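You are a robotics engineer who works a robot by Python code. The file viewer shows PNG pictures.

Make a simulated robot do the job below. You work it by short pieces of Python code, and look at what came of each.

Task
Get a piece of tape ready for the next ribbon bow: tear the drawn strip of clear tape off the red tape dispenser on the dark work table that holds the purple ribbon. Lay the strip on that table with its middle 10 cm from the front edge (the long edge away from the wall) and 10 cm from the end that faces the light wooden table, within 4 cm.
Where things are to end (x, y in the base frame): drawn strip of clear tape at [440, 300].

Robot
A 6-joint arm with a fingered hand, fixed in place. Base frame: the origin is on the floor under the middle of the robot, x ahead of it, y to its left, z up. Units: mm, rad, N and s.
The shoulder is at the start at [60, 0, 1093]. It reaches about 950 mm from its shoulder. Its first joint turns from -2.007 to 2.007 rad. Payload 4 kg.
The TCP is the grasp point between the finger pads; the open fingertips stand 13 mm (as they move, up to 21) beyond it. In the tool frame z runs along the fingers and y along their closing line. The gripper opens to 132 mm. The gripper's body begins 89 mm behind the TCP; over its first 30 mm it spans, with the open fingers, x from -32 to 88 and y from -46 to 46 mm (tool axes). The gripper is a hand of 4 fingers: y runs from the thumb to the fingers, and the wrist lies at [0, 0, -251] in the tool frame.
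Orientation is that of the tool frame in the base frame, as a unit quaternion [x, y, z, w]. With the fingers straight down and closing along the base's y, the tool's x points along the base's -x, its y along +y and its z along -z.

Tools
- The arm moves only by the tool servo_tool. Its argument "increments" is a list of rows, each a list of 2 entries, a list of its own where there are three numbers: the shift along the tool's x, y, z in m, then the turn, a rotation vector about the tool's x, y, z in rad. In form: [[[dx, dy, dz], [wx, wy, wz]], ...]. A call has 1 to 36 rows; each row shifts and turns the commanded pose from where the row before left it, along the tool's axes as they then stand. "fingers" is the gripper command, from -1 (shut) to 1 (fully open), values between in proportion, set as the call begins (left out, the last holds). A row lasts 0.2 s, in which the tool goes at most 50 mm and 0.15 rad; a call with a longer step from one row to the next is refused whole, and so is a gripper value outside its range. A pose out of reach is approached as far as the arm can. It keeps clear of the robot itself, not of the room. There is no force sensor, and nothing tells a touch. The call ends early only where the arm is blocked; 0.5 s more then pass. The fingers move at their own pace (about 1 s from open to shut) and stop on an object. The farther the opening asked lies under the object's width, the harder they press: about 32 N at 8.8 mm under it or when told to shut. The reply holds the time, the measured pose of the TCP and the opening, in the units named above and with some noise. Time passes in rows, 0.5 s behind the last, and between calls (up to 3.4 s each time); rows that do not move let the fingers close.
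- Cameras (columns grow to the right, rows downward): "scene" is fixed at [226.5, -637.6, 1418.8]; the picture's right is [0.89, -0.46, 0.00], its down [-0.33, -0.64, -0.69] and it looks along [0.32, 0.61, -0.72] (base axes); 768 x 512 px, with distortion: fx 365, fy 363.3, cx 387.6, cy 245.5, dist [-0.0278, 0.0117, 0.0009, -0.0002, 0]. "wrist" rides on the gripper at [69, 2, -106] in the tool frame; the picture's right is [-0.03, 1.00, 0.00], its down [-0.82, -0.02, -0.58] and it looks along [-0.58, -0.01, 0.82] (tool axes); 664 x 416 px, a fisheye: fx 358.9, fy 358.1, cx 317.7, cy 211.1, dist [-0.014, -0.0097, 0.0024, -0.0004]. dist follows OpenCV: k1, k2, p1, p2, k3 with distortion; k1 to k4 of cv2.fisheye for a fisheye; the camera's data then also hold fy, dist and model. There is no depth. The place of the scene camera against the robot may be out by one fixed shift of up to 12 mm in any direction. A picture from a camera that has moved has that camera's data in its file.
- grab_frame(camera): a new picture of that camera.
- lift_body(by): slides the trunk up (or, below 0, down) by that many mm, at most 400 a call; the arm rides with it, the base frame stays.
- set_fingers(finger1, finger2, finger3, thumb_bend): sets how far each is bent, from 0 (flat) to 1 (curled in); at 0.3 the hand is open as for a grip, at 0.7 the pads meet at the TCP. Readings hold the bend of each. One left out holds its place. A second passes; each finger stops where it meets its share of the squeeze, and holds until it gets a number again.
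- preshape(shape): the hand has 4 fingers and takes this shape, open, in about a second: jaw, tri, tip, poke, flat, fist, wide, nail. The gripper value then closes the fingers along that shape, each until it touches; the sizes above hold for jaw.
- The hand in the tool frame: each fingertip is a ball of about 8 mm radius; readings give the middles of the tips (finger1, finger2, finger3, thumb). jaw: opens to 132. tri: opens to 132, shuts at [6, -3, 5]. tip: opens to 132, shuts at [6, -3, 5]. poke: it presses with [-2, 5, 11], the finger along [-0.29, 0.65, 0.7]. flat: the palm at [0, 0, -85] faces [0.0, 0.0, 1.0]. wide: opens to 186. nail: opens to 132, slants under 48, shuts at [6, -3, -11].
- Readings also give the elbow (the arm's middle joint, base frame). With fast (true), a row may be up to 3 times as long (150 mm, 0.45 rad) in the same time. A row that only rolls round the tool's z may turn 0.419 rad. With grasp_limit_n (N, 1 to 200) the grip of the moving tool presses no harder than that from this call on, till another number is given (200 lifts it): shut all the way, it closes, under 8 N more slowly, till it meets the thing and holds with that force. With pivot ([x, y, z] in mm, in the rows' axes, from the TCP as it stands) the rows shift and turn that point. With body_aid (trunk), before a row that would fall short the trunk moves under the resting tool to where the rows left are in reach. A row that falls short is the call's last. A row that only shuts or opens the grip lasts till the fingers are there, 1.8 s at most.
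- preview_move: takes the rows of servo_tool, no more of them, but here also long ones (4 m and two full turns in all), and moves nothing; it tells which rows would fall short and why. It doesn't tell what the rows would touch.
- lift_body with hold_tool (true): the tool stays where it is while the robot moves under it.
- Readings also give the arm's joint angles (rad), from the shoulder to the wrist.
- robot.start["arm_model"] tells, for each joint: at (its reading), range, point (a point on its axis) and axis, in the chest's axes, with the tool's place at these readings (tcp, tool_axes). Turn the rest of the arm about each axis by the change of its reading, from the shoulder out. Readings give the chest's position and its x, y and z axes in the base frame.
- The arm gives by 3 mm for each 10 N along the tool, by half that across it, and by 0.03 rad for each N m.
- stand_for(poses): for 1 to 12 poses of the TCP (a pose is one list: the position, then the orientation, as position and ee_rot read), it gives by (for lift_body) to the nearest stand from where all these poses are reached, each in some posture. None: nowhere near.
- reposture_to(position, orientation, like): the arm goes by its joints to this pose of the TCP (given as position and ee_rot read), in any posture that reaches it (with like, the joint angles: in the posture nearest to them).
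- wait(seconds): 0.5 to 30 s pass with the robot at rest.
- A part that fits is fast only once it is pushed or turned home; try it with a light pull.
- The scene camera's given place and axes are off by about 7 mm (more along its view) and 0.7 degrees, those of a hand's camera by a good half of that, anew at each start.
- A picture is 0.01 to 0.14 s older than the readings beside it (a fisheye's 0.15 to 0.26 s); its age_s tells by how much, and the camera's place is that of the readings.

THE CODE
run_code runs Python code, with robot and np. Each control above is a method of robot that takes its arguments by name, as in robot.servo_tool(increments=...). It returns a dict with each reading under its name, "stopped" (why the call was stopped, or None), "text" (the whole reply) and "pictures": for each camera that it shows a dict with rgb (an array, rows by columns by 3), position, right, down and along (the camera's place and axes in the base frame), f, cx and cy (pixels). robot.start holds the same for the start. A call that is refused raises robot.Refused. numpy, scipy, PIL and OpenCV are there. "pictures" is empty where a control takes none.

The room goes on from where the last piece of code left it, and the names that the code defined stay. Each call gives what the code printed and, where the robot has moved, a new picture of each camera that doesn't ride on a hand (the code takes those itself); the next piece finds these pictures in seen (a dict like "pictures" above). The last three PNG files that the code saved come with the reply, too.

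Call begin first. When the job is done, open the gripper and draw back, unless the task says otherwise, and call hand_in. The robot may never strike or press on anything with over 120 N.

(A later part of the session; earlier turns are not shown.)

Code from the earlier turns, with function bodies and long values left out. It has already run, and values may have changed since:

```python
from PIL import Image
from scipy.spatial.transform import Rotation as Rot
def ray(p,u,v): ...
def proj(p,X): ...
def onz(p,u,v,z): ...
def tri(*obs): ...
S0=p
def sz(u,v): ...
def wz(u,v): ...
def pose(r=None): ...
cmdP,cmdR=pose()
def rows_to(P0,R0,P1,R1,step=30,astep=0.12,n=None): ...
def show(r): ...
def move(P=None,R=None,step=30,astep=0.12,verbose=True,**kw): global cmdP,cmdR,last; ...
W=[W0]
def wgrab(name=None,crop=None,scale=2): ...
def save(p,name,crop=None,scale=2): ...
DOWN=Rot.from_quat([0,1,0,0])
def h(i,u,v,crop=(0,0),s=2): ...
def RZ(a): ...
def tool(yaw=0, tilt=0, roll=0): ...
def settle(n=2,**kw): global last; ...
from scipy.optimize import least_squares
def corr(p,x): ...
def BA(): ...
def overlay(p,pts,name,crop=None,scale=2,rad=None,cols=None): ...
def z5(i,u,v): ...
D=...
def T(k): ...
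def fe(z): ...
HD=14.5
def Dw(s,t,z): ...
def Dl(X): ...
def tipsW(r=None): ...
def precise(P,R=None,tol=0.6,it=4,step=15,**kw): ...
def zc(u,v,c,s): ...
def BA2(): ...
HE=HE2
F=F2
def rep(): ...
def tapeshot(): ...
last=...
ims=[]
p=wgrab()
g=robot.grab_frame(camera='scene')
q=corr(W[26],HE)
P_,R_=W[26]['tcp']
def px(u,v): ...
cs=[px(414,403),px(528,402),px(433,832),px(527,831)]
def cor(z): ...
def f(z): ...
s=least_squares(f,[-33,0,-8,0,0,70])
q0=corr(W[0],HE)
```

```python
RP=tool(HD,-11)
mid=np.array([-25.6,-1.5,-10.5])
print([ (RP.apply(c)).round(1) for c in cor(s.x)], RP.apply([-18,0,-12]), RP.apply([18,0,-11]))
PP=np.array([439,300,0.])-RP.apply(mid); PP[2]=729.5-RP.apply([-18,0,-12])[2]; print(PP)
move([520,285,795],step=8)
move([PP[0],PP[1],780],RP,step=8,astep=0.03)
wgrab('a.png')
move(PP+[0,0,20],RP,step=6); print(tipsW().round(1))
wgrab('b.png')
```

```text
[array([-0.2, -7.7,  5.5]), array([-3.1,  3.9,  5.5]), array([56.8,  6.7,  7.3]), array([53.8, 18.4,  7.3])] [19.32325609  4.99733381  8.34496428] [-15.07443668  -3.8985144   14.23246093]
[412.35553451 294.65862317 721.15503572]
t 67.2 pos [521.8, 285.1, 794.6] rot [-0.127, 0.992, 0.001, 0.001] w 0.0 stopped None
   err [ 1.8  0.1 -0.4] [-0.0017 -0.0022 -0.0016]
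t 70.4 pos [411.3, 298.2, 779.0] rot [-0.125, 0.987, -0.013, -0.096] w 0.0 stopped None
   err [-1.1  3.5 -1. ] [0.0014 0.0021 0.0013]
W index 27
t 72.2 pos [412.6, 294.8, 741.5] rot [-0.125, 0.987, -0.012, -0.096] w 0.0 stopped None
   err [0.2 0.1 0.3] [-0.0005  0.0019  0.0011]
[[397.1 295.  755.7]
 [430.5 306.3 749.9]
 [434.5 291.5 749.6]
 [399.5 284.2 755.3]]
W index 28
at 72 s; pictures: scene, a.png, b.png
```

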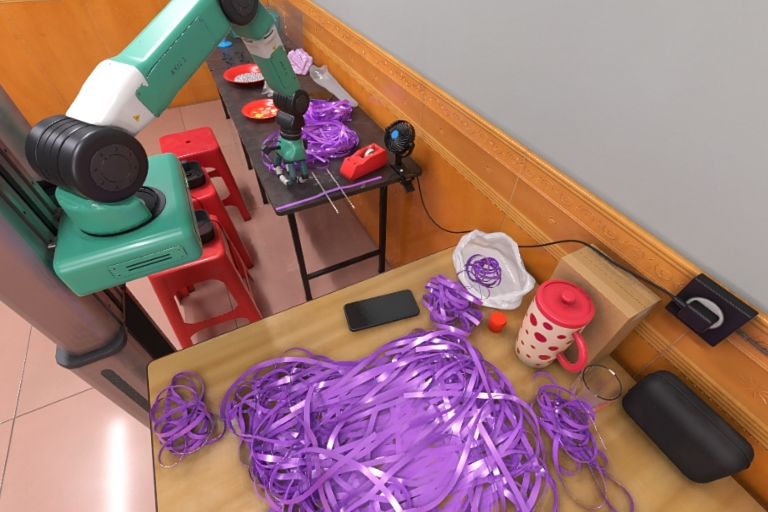

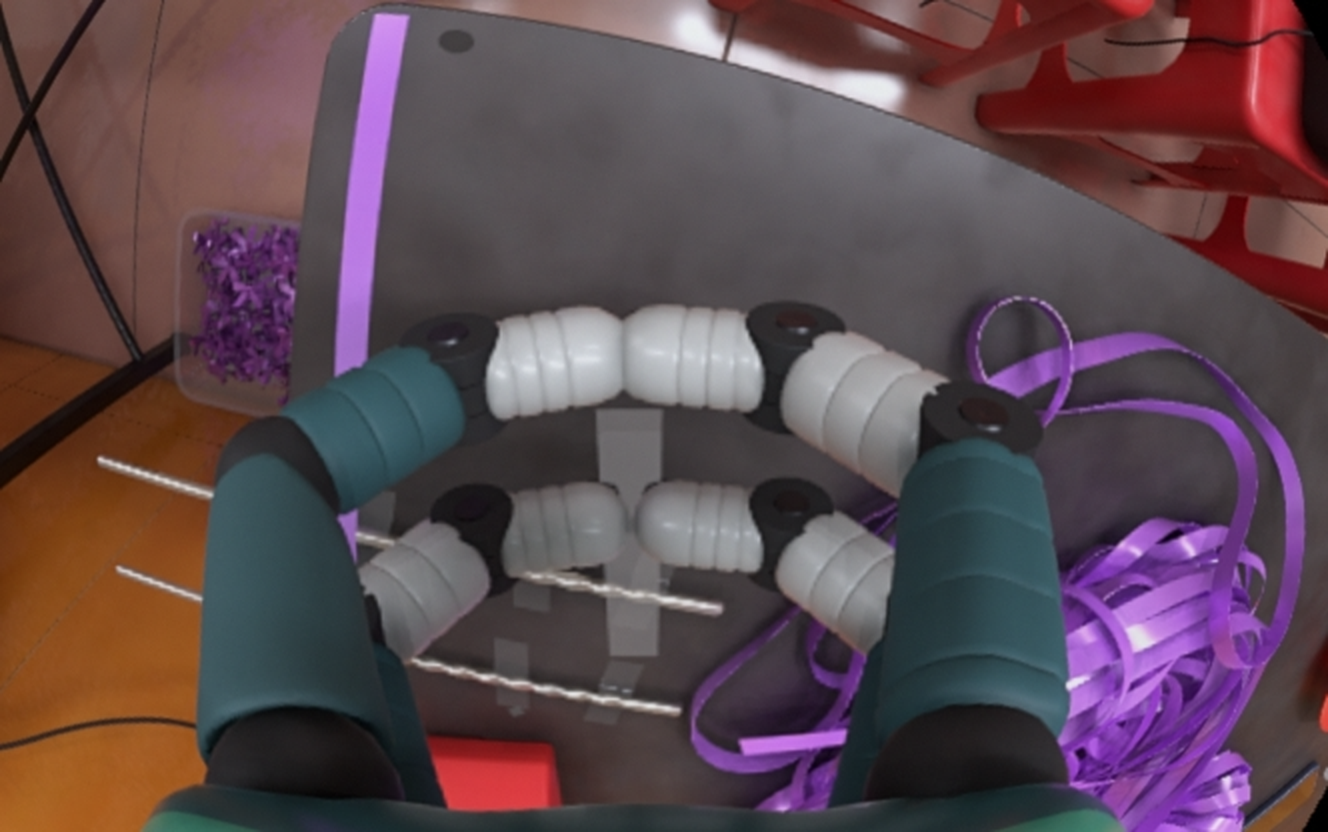

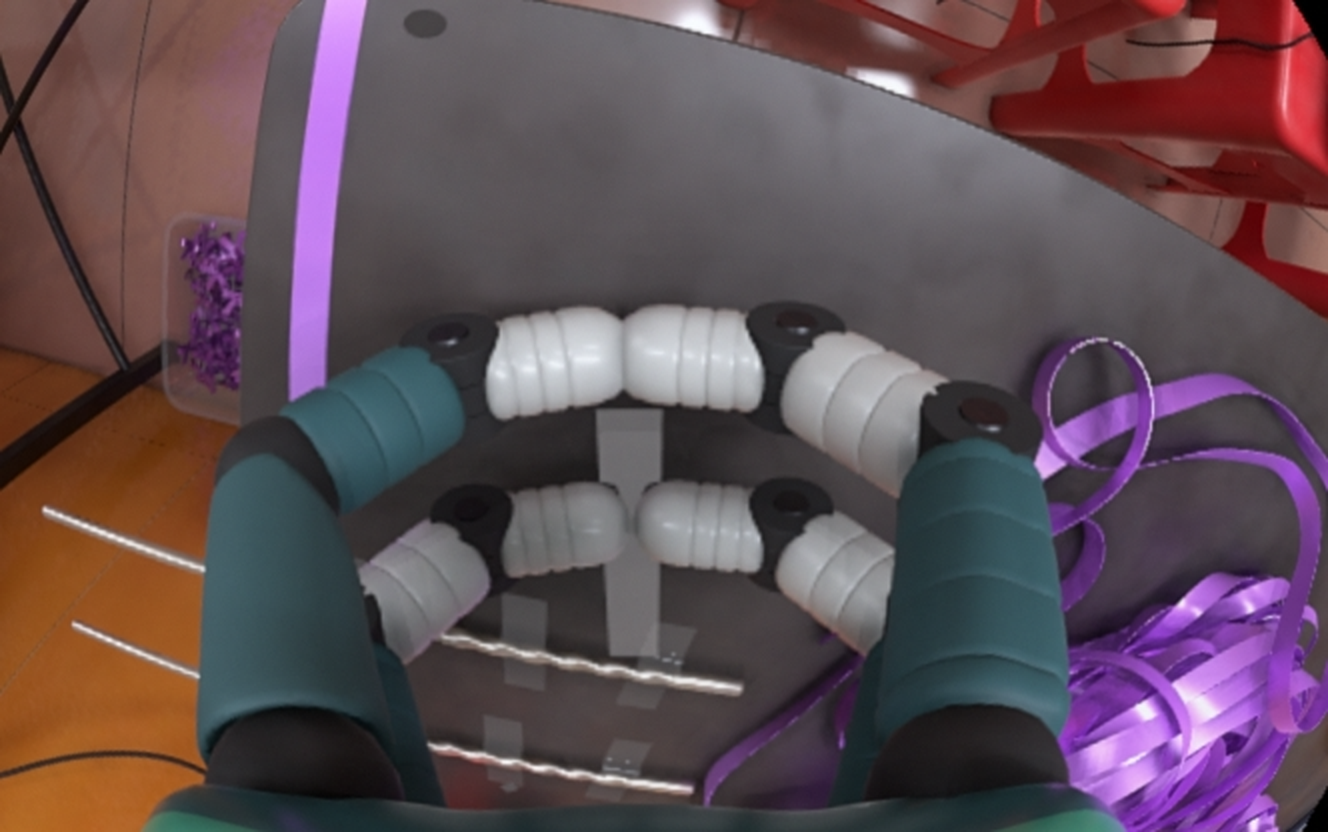

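```python
move(PP+[0,0,4],RP,step=3)
for k in range(5):
    move(cmdP+[0,0,-1.3],verbose=False)
    e=pose()[0]-cmdP; print(cmdP.round(1),e.round(1),tipsW()[:,2].round(1),last['bend'])
    if e[2]>1.4: break
wgrab('a.png',(180,120,460,400),3.5)
```

```text
t 73.9 pos [412.8, 295.5, 727.1] rot [-0.124, 0.988, -0.011, -0.093] w 0.0 stopped None
   err [0.4 0.8 1.9] [-0.002  -0.0044  0.0032]
[412.4 294.7 723.9] [0.3 1.2 0.4] [738.5 732.8 732.5 738. ] [0.76, 0.75, 0.74, 0.85]
[412.4 294.7 722.6] [0.2 0.2 1.6] [738.4 732.7 732.4 737.9] [0.76, 0.75, 0.74, 0.85]
W index 29
at 75 s; pictures: scene, a.png
```

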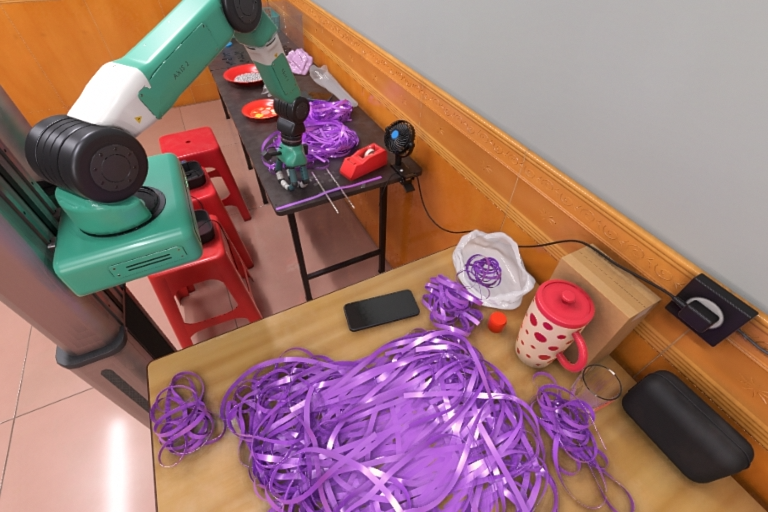

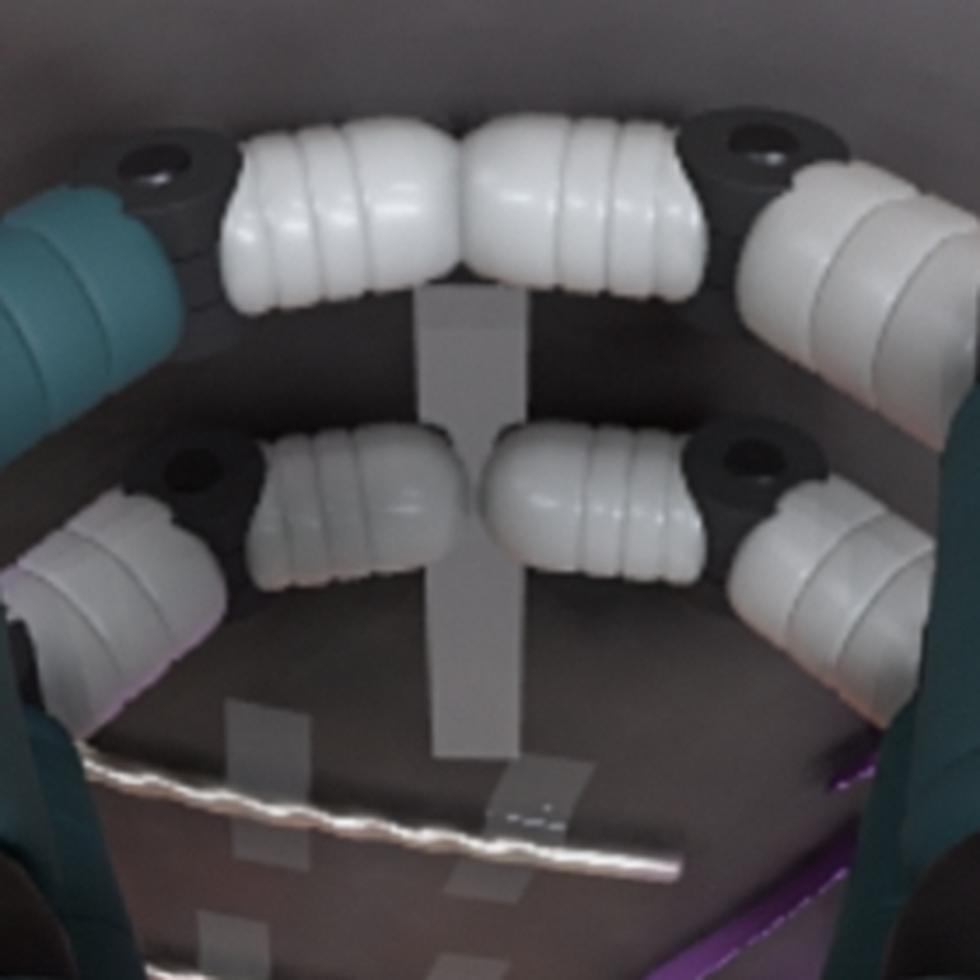

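```python
move(cmdP+[0,0,-1.8],verbose=False)
e=pose()[0]-cmdP; print(cmdP.round(1),e.round(1),tipsW()[:,2].round(1),last['bend'])
ims=[tapeshot()]
if e[2]>2.5: move(cmdP+[0,0,1.5],verbose=False)
for f in [-0.85,-0.7,-0.5]:
    settle(3,fingers=f); print(f,last['width'],last['fingertips'],(pose()[0]-cmdP).round(1)); ims.append(tapeshot())
Image.fromarray(np.hstack(ims)).save('a.png')
```

```text
[412.4 294.7 720.8] [-0.3  1.   0. ] [735.  729.3 729.  734.5] [0.76, 0.75, 0.74, 0.85]
W index 30
-0.85 9.3 [[18.9, 13.7, -11.4], [-17.9, 13.6, -11.6], [-16.3, -12.5, -11.0], [18.1, -13.2, -11.2]] [-0.2  1.1 -0.2]
W index 31
-0.7 20.3 [[18.1, 18.1, -10.7], [-17.4, 17.5, -11.1], [-17.9, -20.1, -10.7], [18.2, -18.4, -10.7]] [-0.3  0.8 -0.2]
W index 32
-0.5 33.6 [[17.9, 24.2, -10.8], [-18.4, 24.9, -11.1], [-18.1, -26.8, -10.8], [18.2, -25.6, -10.1]] [-0.2  1.3  0.5]
W index 33
at 80 s; pictures: scene, a.png
```

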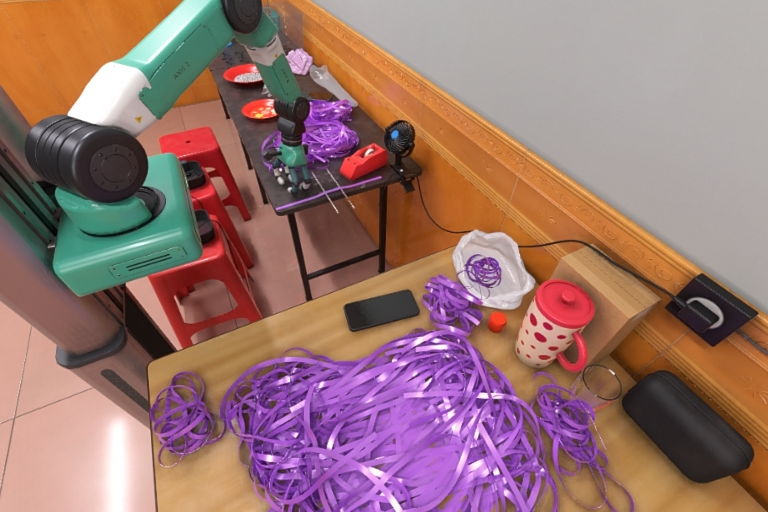

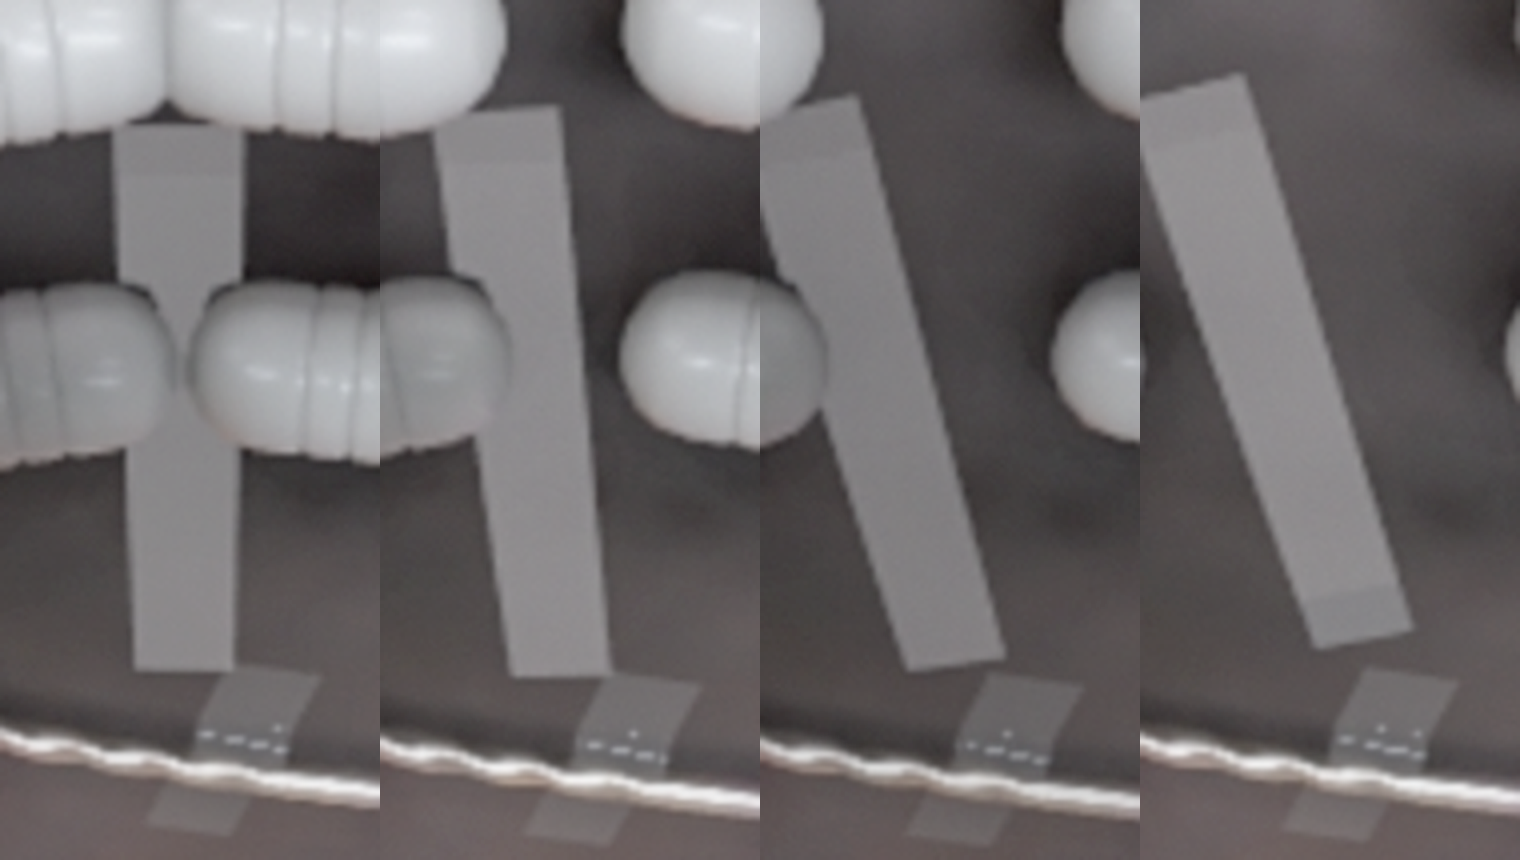

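```python
move(cmdP+[0,0,15],step=3)
wgrab('a.png')
move(cmdP+[0,0,45],step=10)
pA=wgrab('b.png')
```

```text
t 81.4 pos [411.6, 295.1, 735.8] rot [-0.124, 0.988, -0.011, -0.095] w 32.9 stopped None
   err [-0.8  0.4  0. ] [-0.0025 -0.0005  0.0031]
W index 34
t 82.8 pos [412.5, 293.9, 781.9] rot [-0.124, 0.988, -0.011, -0.095] w 32.9 stopped None
   err [ 0.1 -0.8  1.1] [-0.0025 -0.0005  0.0031]
W index 35
at 83 s; pictures: scene, a.png, b.png
```

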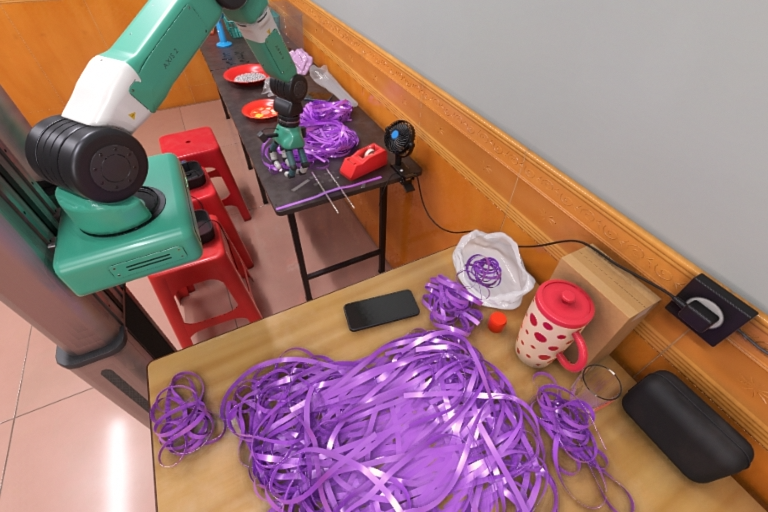

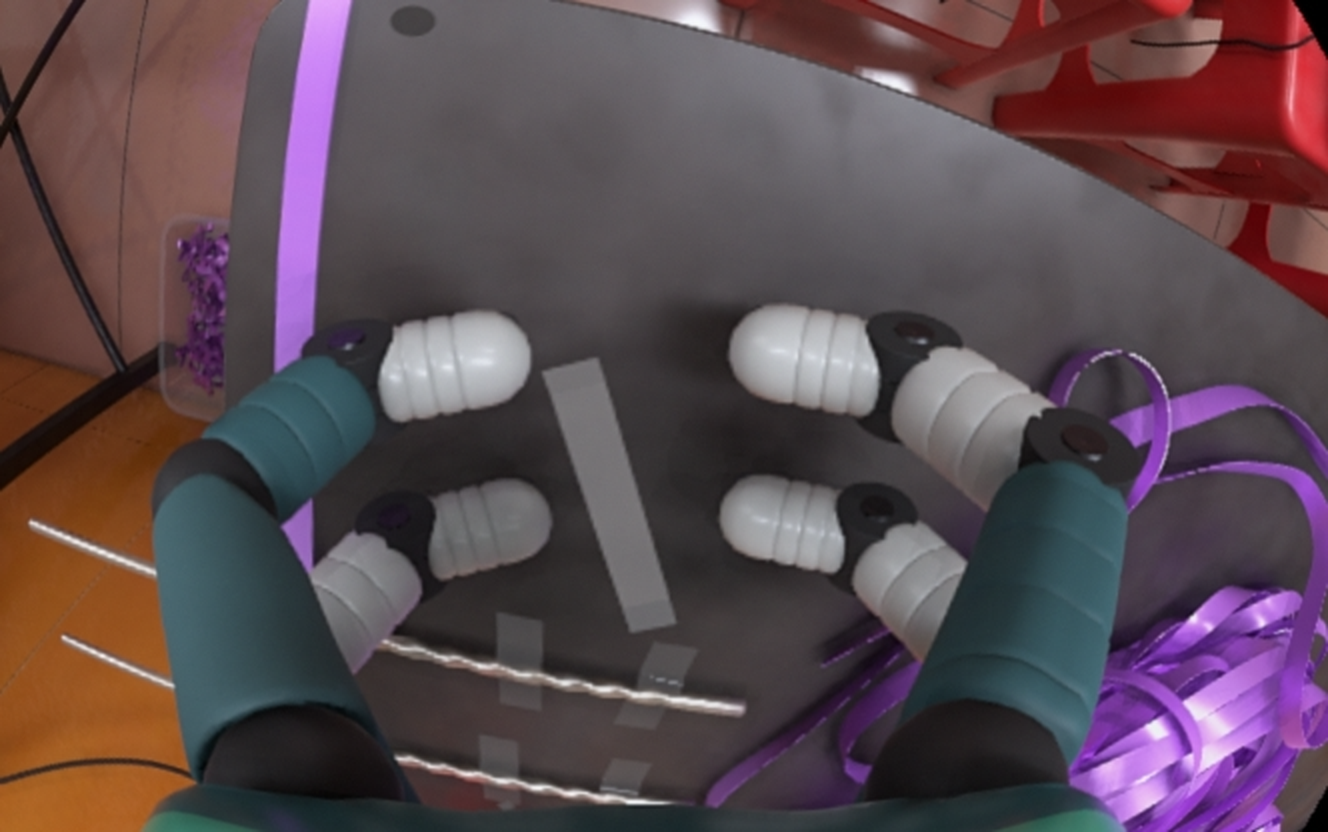

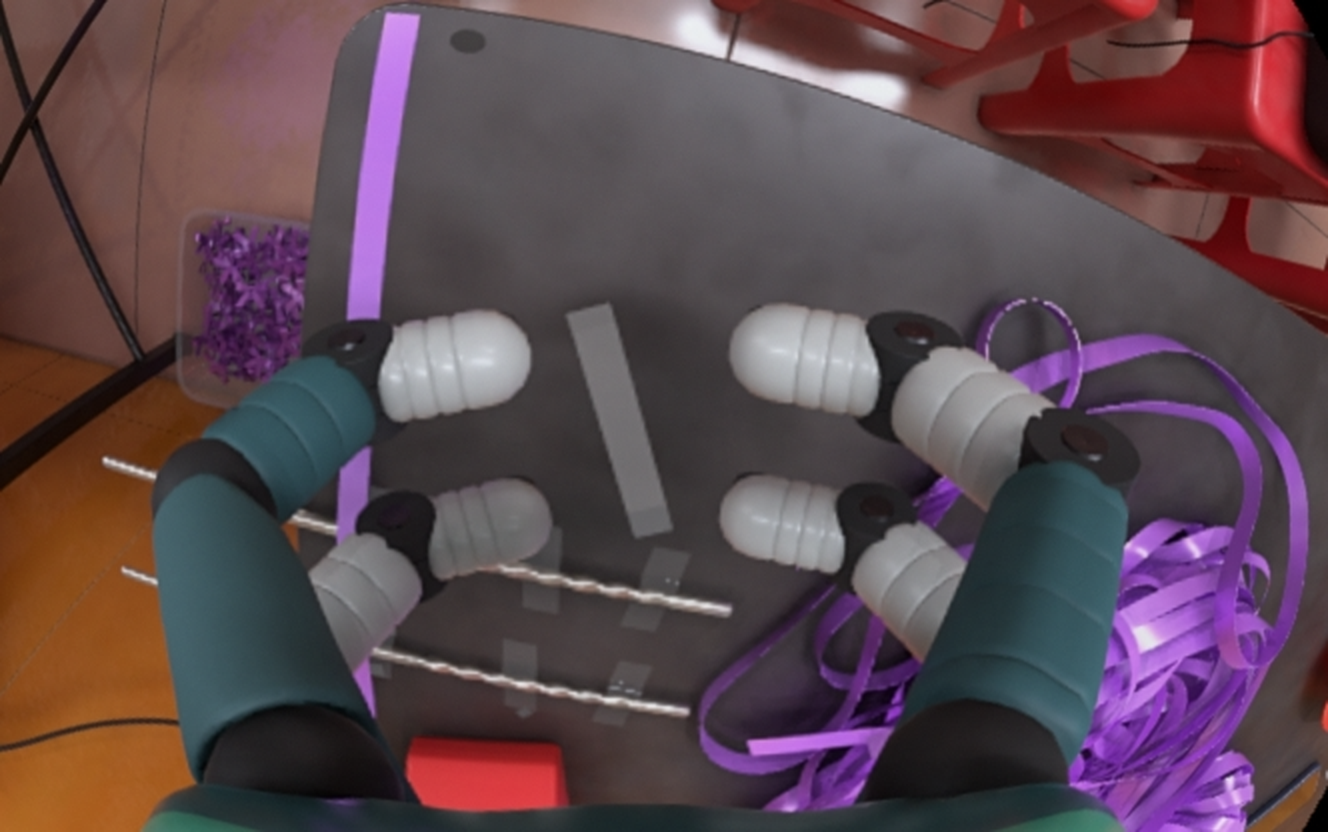

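```python
q=corr(W[35],HE); q2=corr(W[34],HE)
c35=[(566,315),(610,303),(636,539),(673,531)]; c34=[(542,372),(598,358),(630,633),(676,624)]
C=np.array([onz(q,u/2-.25,v/2-.25,720.5) for u,v in c35]); print(C.round(1),'middle',C.mean(0).round(1))
print([tri((q,a[0]/2-.25,a[1]/2-.25),(q2,b[0]/2-.25,b[1]/2-.25)) for a,b in zip(c35,c34)])
print('front edge',[onz(q,u/2,v/2,720.5).round() for u,v in [(520,16),(730,62),(900,111)]],'end',[onz(q,u/2,v/2,720.5).round() for u,v in [(327,100),(309,240)]])
move([400,300,900],tool(5))
last=robot.preshape(shape='jaw')
move([300.3,317.5,984.9],DOWN,fingers=1,grasp_limit_n=200); settle()
p=wgrab('a.png')
g=robot.grab_frame(camera='scene'); S2=g['pictures']['scene']
a=Image.fromarray(S0['rgb']).crop((240,80,440,230)).resize((800,600),Image.LANCZOS); b=Image.fromarray(S2['rgb']).crop((240,80,440,230)).resize((800,600),Image.LANCZOS)
Image.fromarray(np.hstack([np.array(a),np.array(b)])).save('b.png')
```

```text
[[414.5 274.9 720.5]
 [408.5 285.8 720.5]
 [480.3 310.1 720.5]
 [474.8 320.6 720.5]] middle [444.5 297.9 720.5]
[(array([414.3, 275. , 721.4]), [0.1, 0.1]), (array([407.6, 285.8, 724. ]), [0.1, 0.1]), (array([480.7, 309.9, 720. ]), [0.3, 0.3]), (array([475.7, 320.8, 719.1]), [0.1, 0.1])]
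front edge [array([338., 246., 720.]), array([338., 301., 720.]), array([336., 349., 720.])] end [array([367., 197., 720.]), array([408., 198., 720.])]
t 84.4 pos [400.1, 302.8, 898.9] rot [-0.043, 0.999, -0.001, -0.002] w 32.9 stopped None
   err [ 0.1  2.8 -1.1] [0.0018 0.0041 0.0012]
t 86.7 pos [301.0, 317.6, 983.7] rot [-0.001, 1.0, 0.0, 0.002] w 132.0 stopped None
   err [ 0.7  0.1 -1.2] [ 0.    -0.004 -0.002]
W index 36
at 87 s; pictures: scene, a.png, b.png
```

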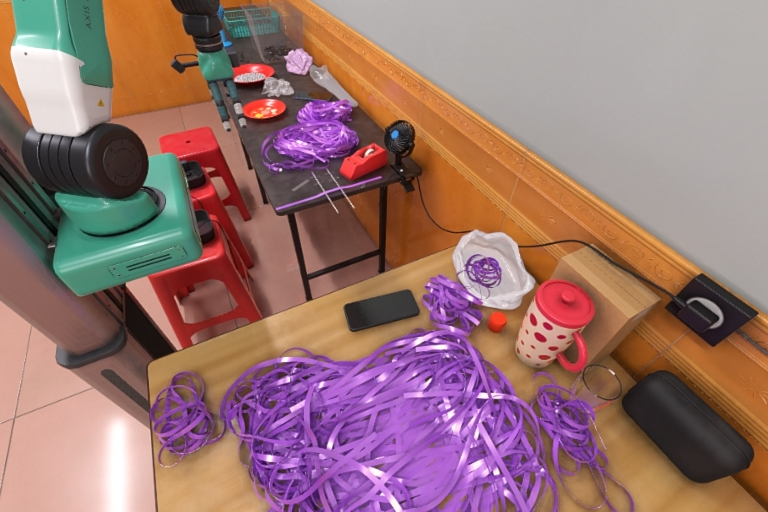

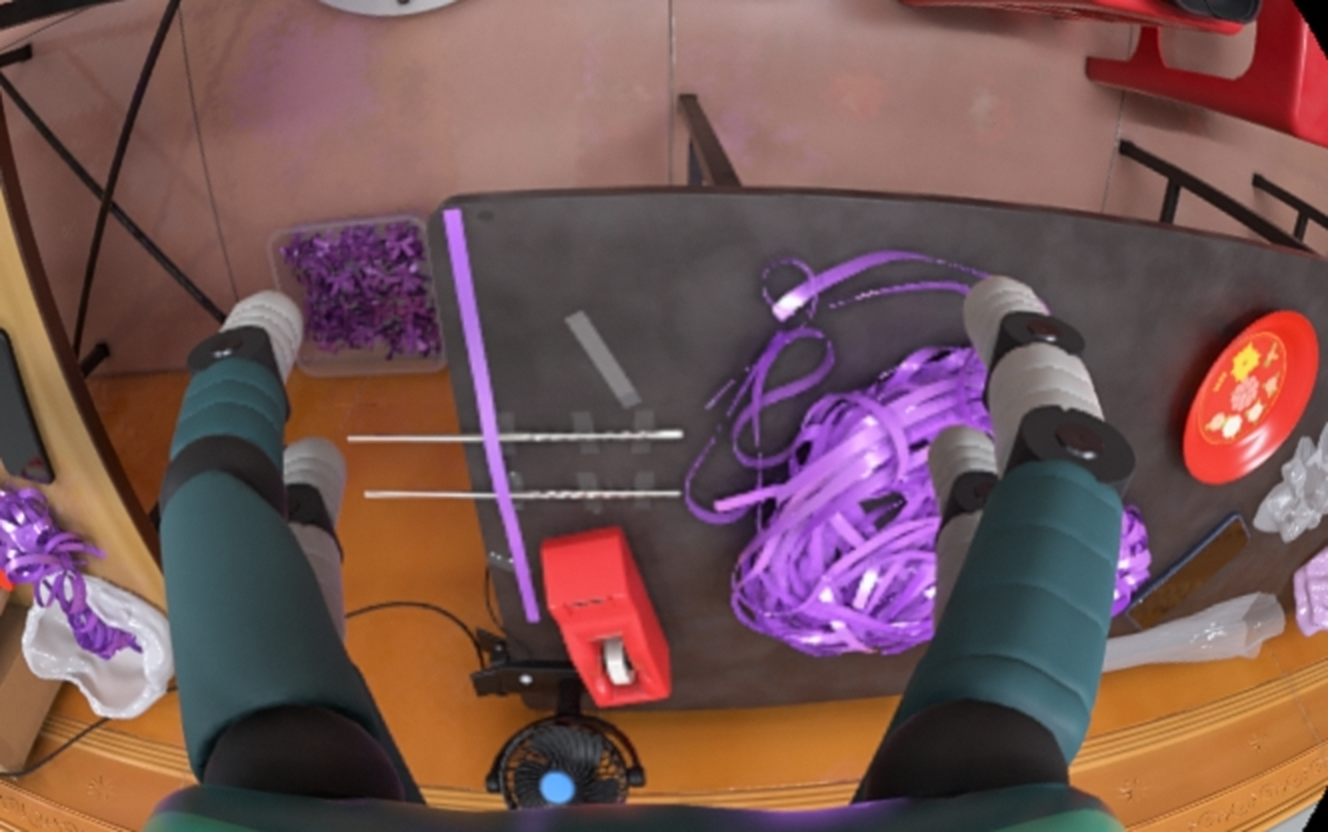

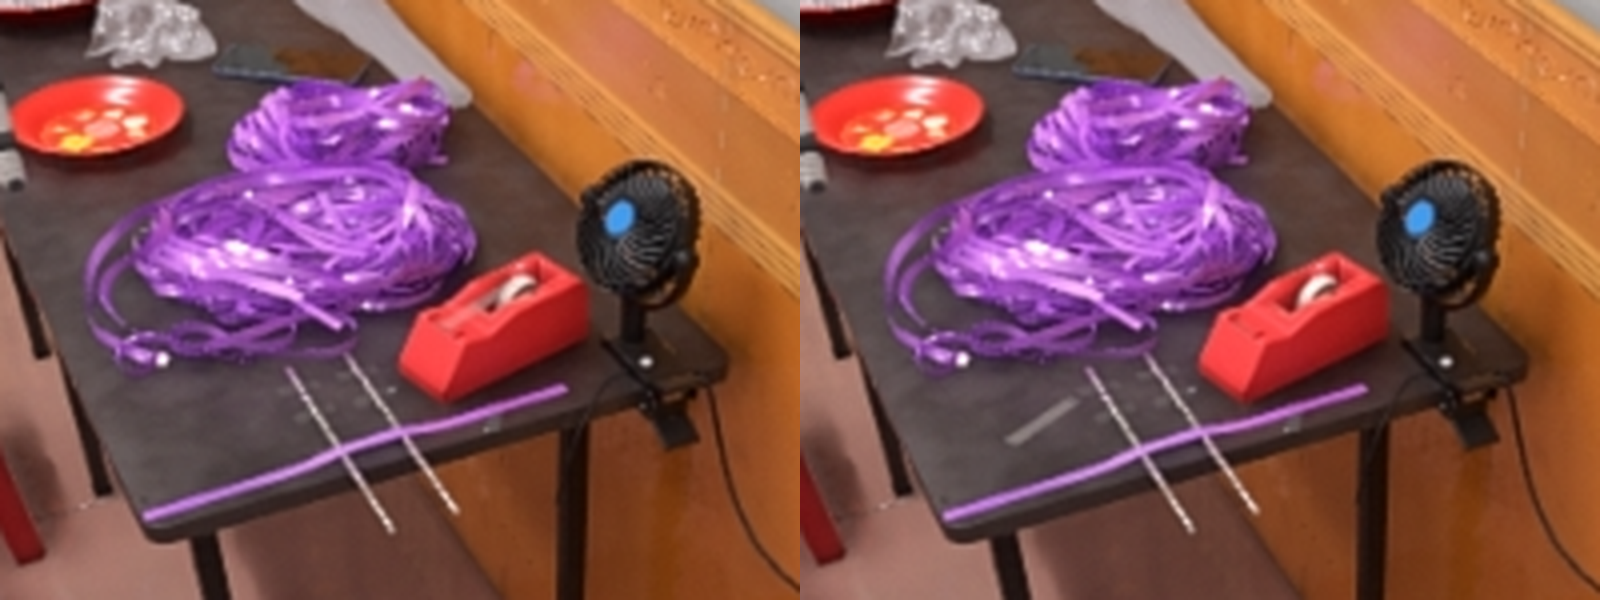

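Request:
hand_in()

```text
Handed in.
```

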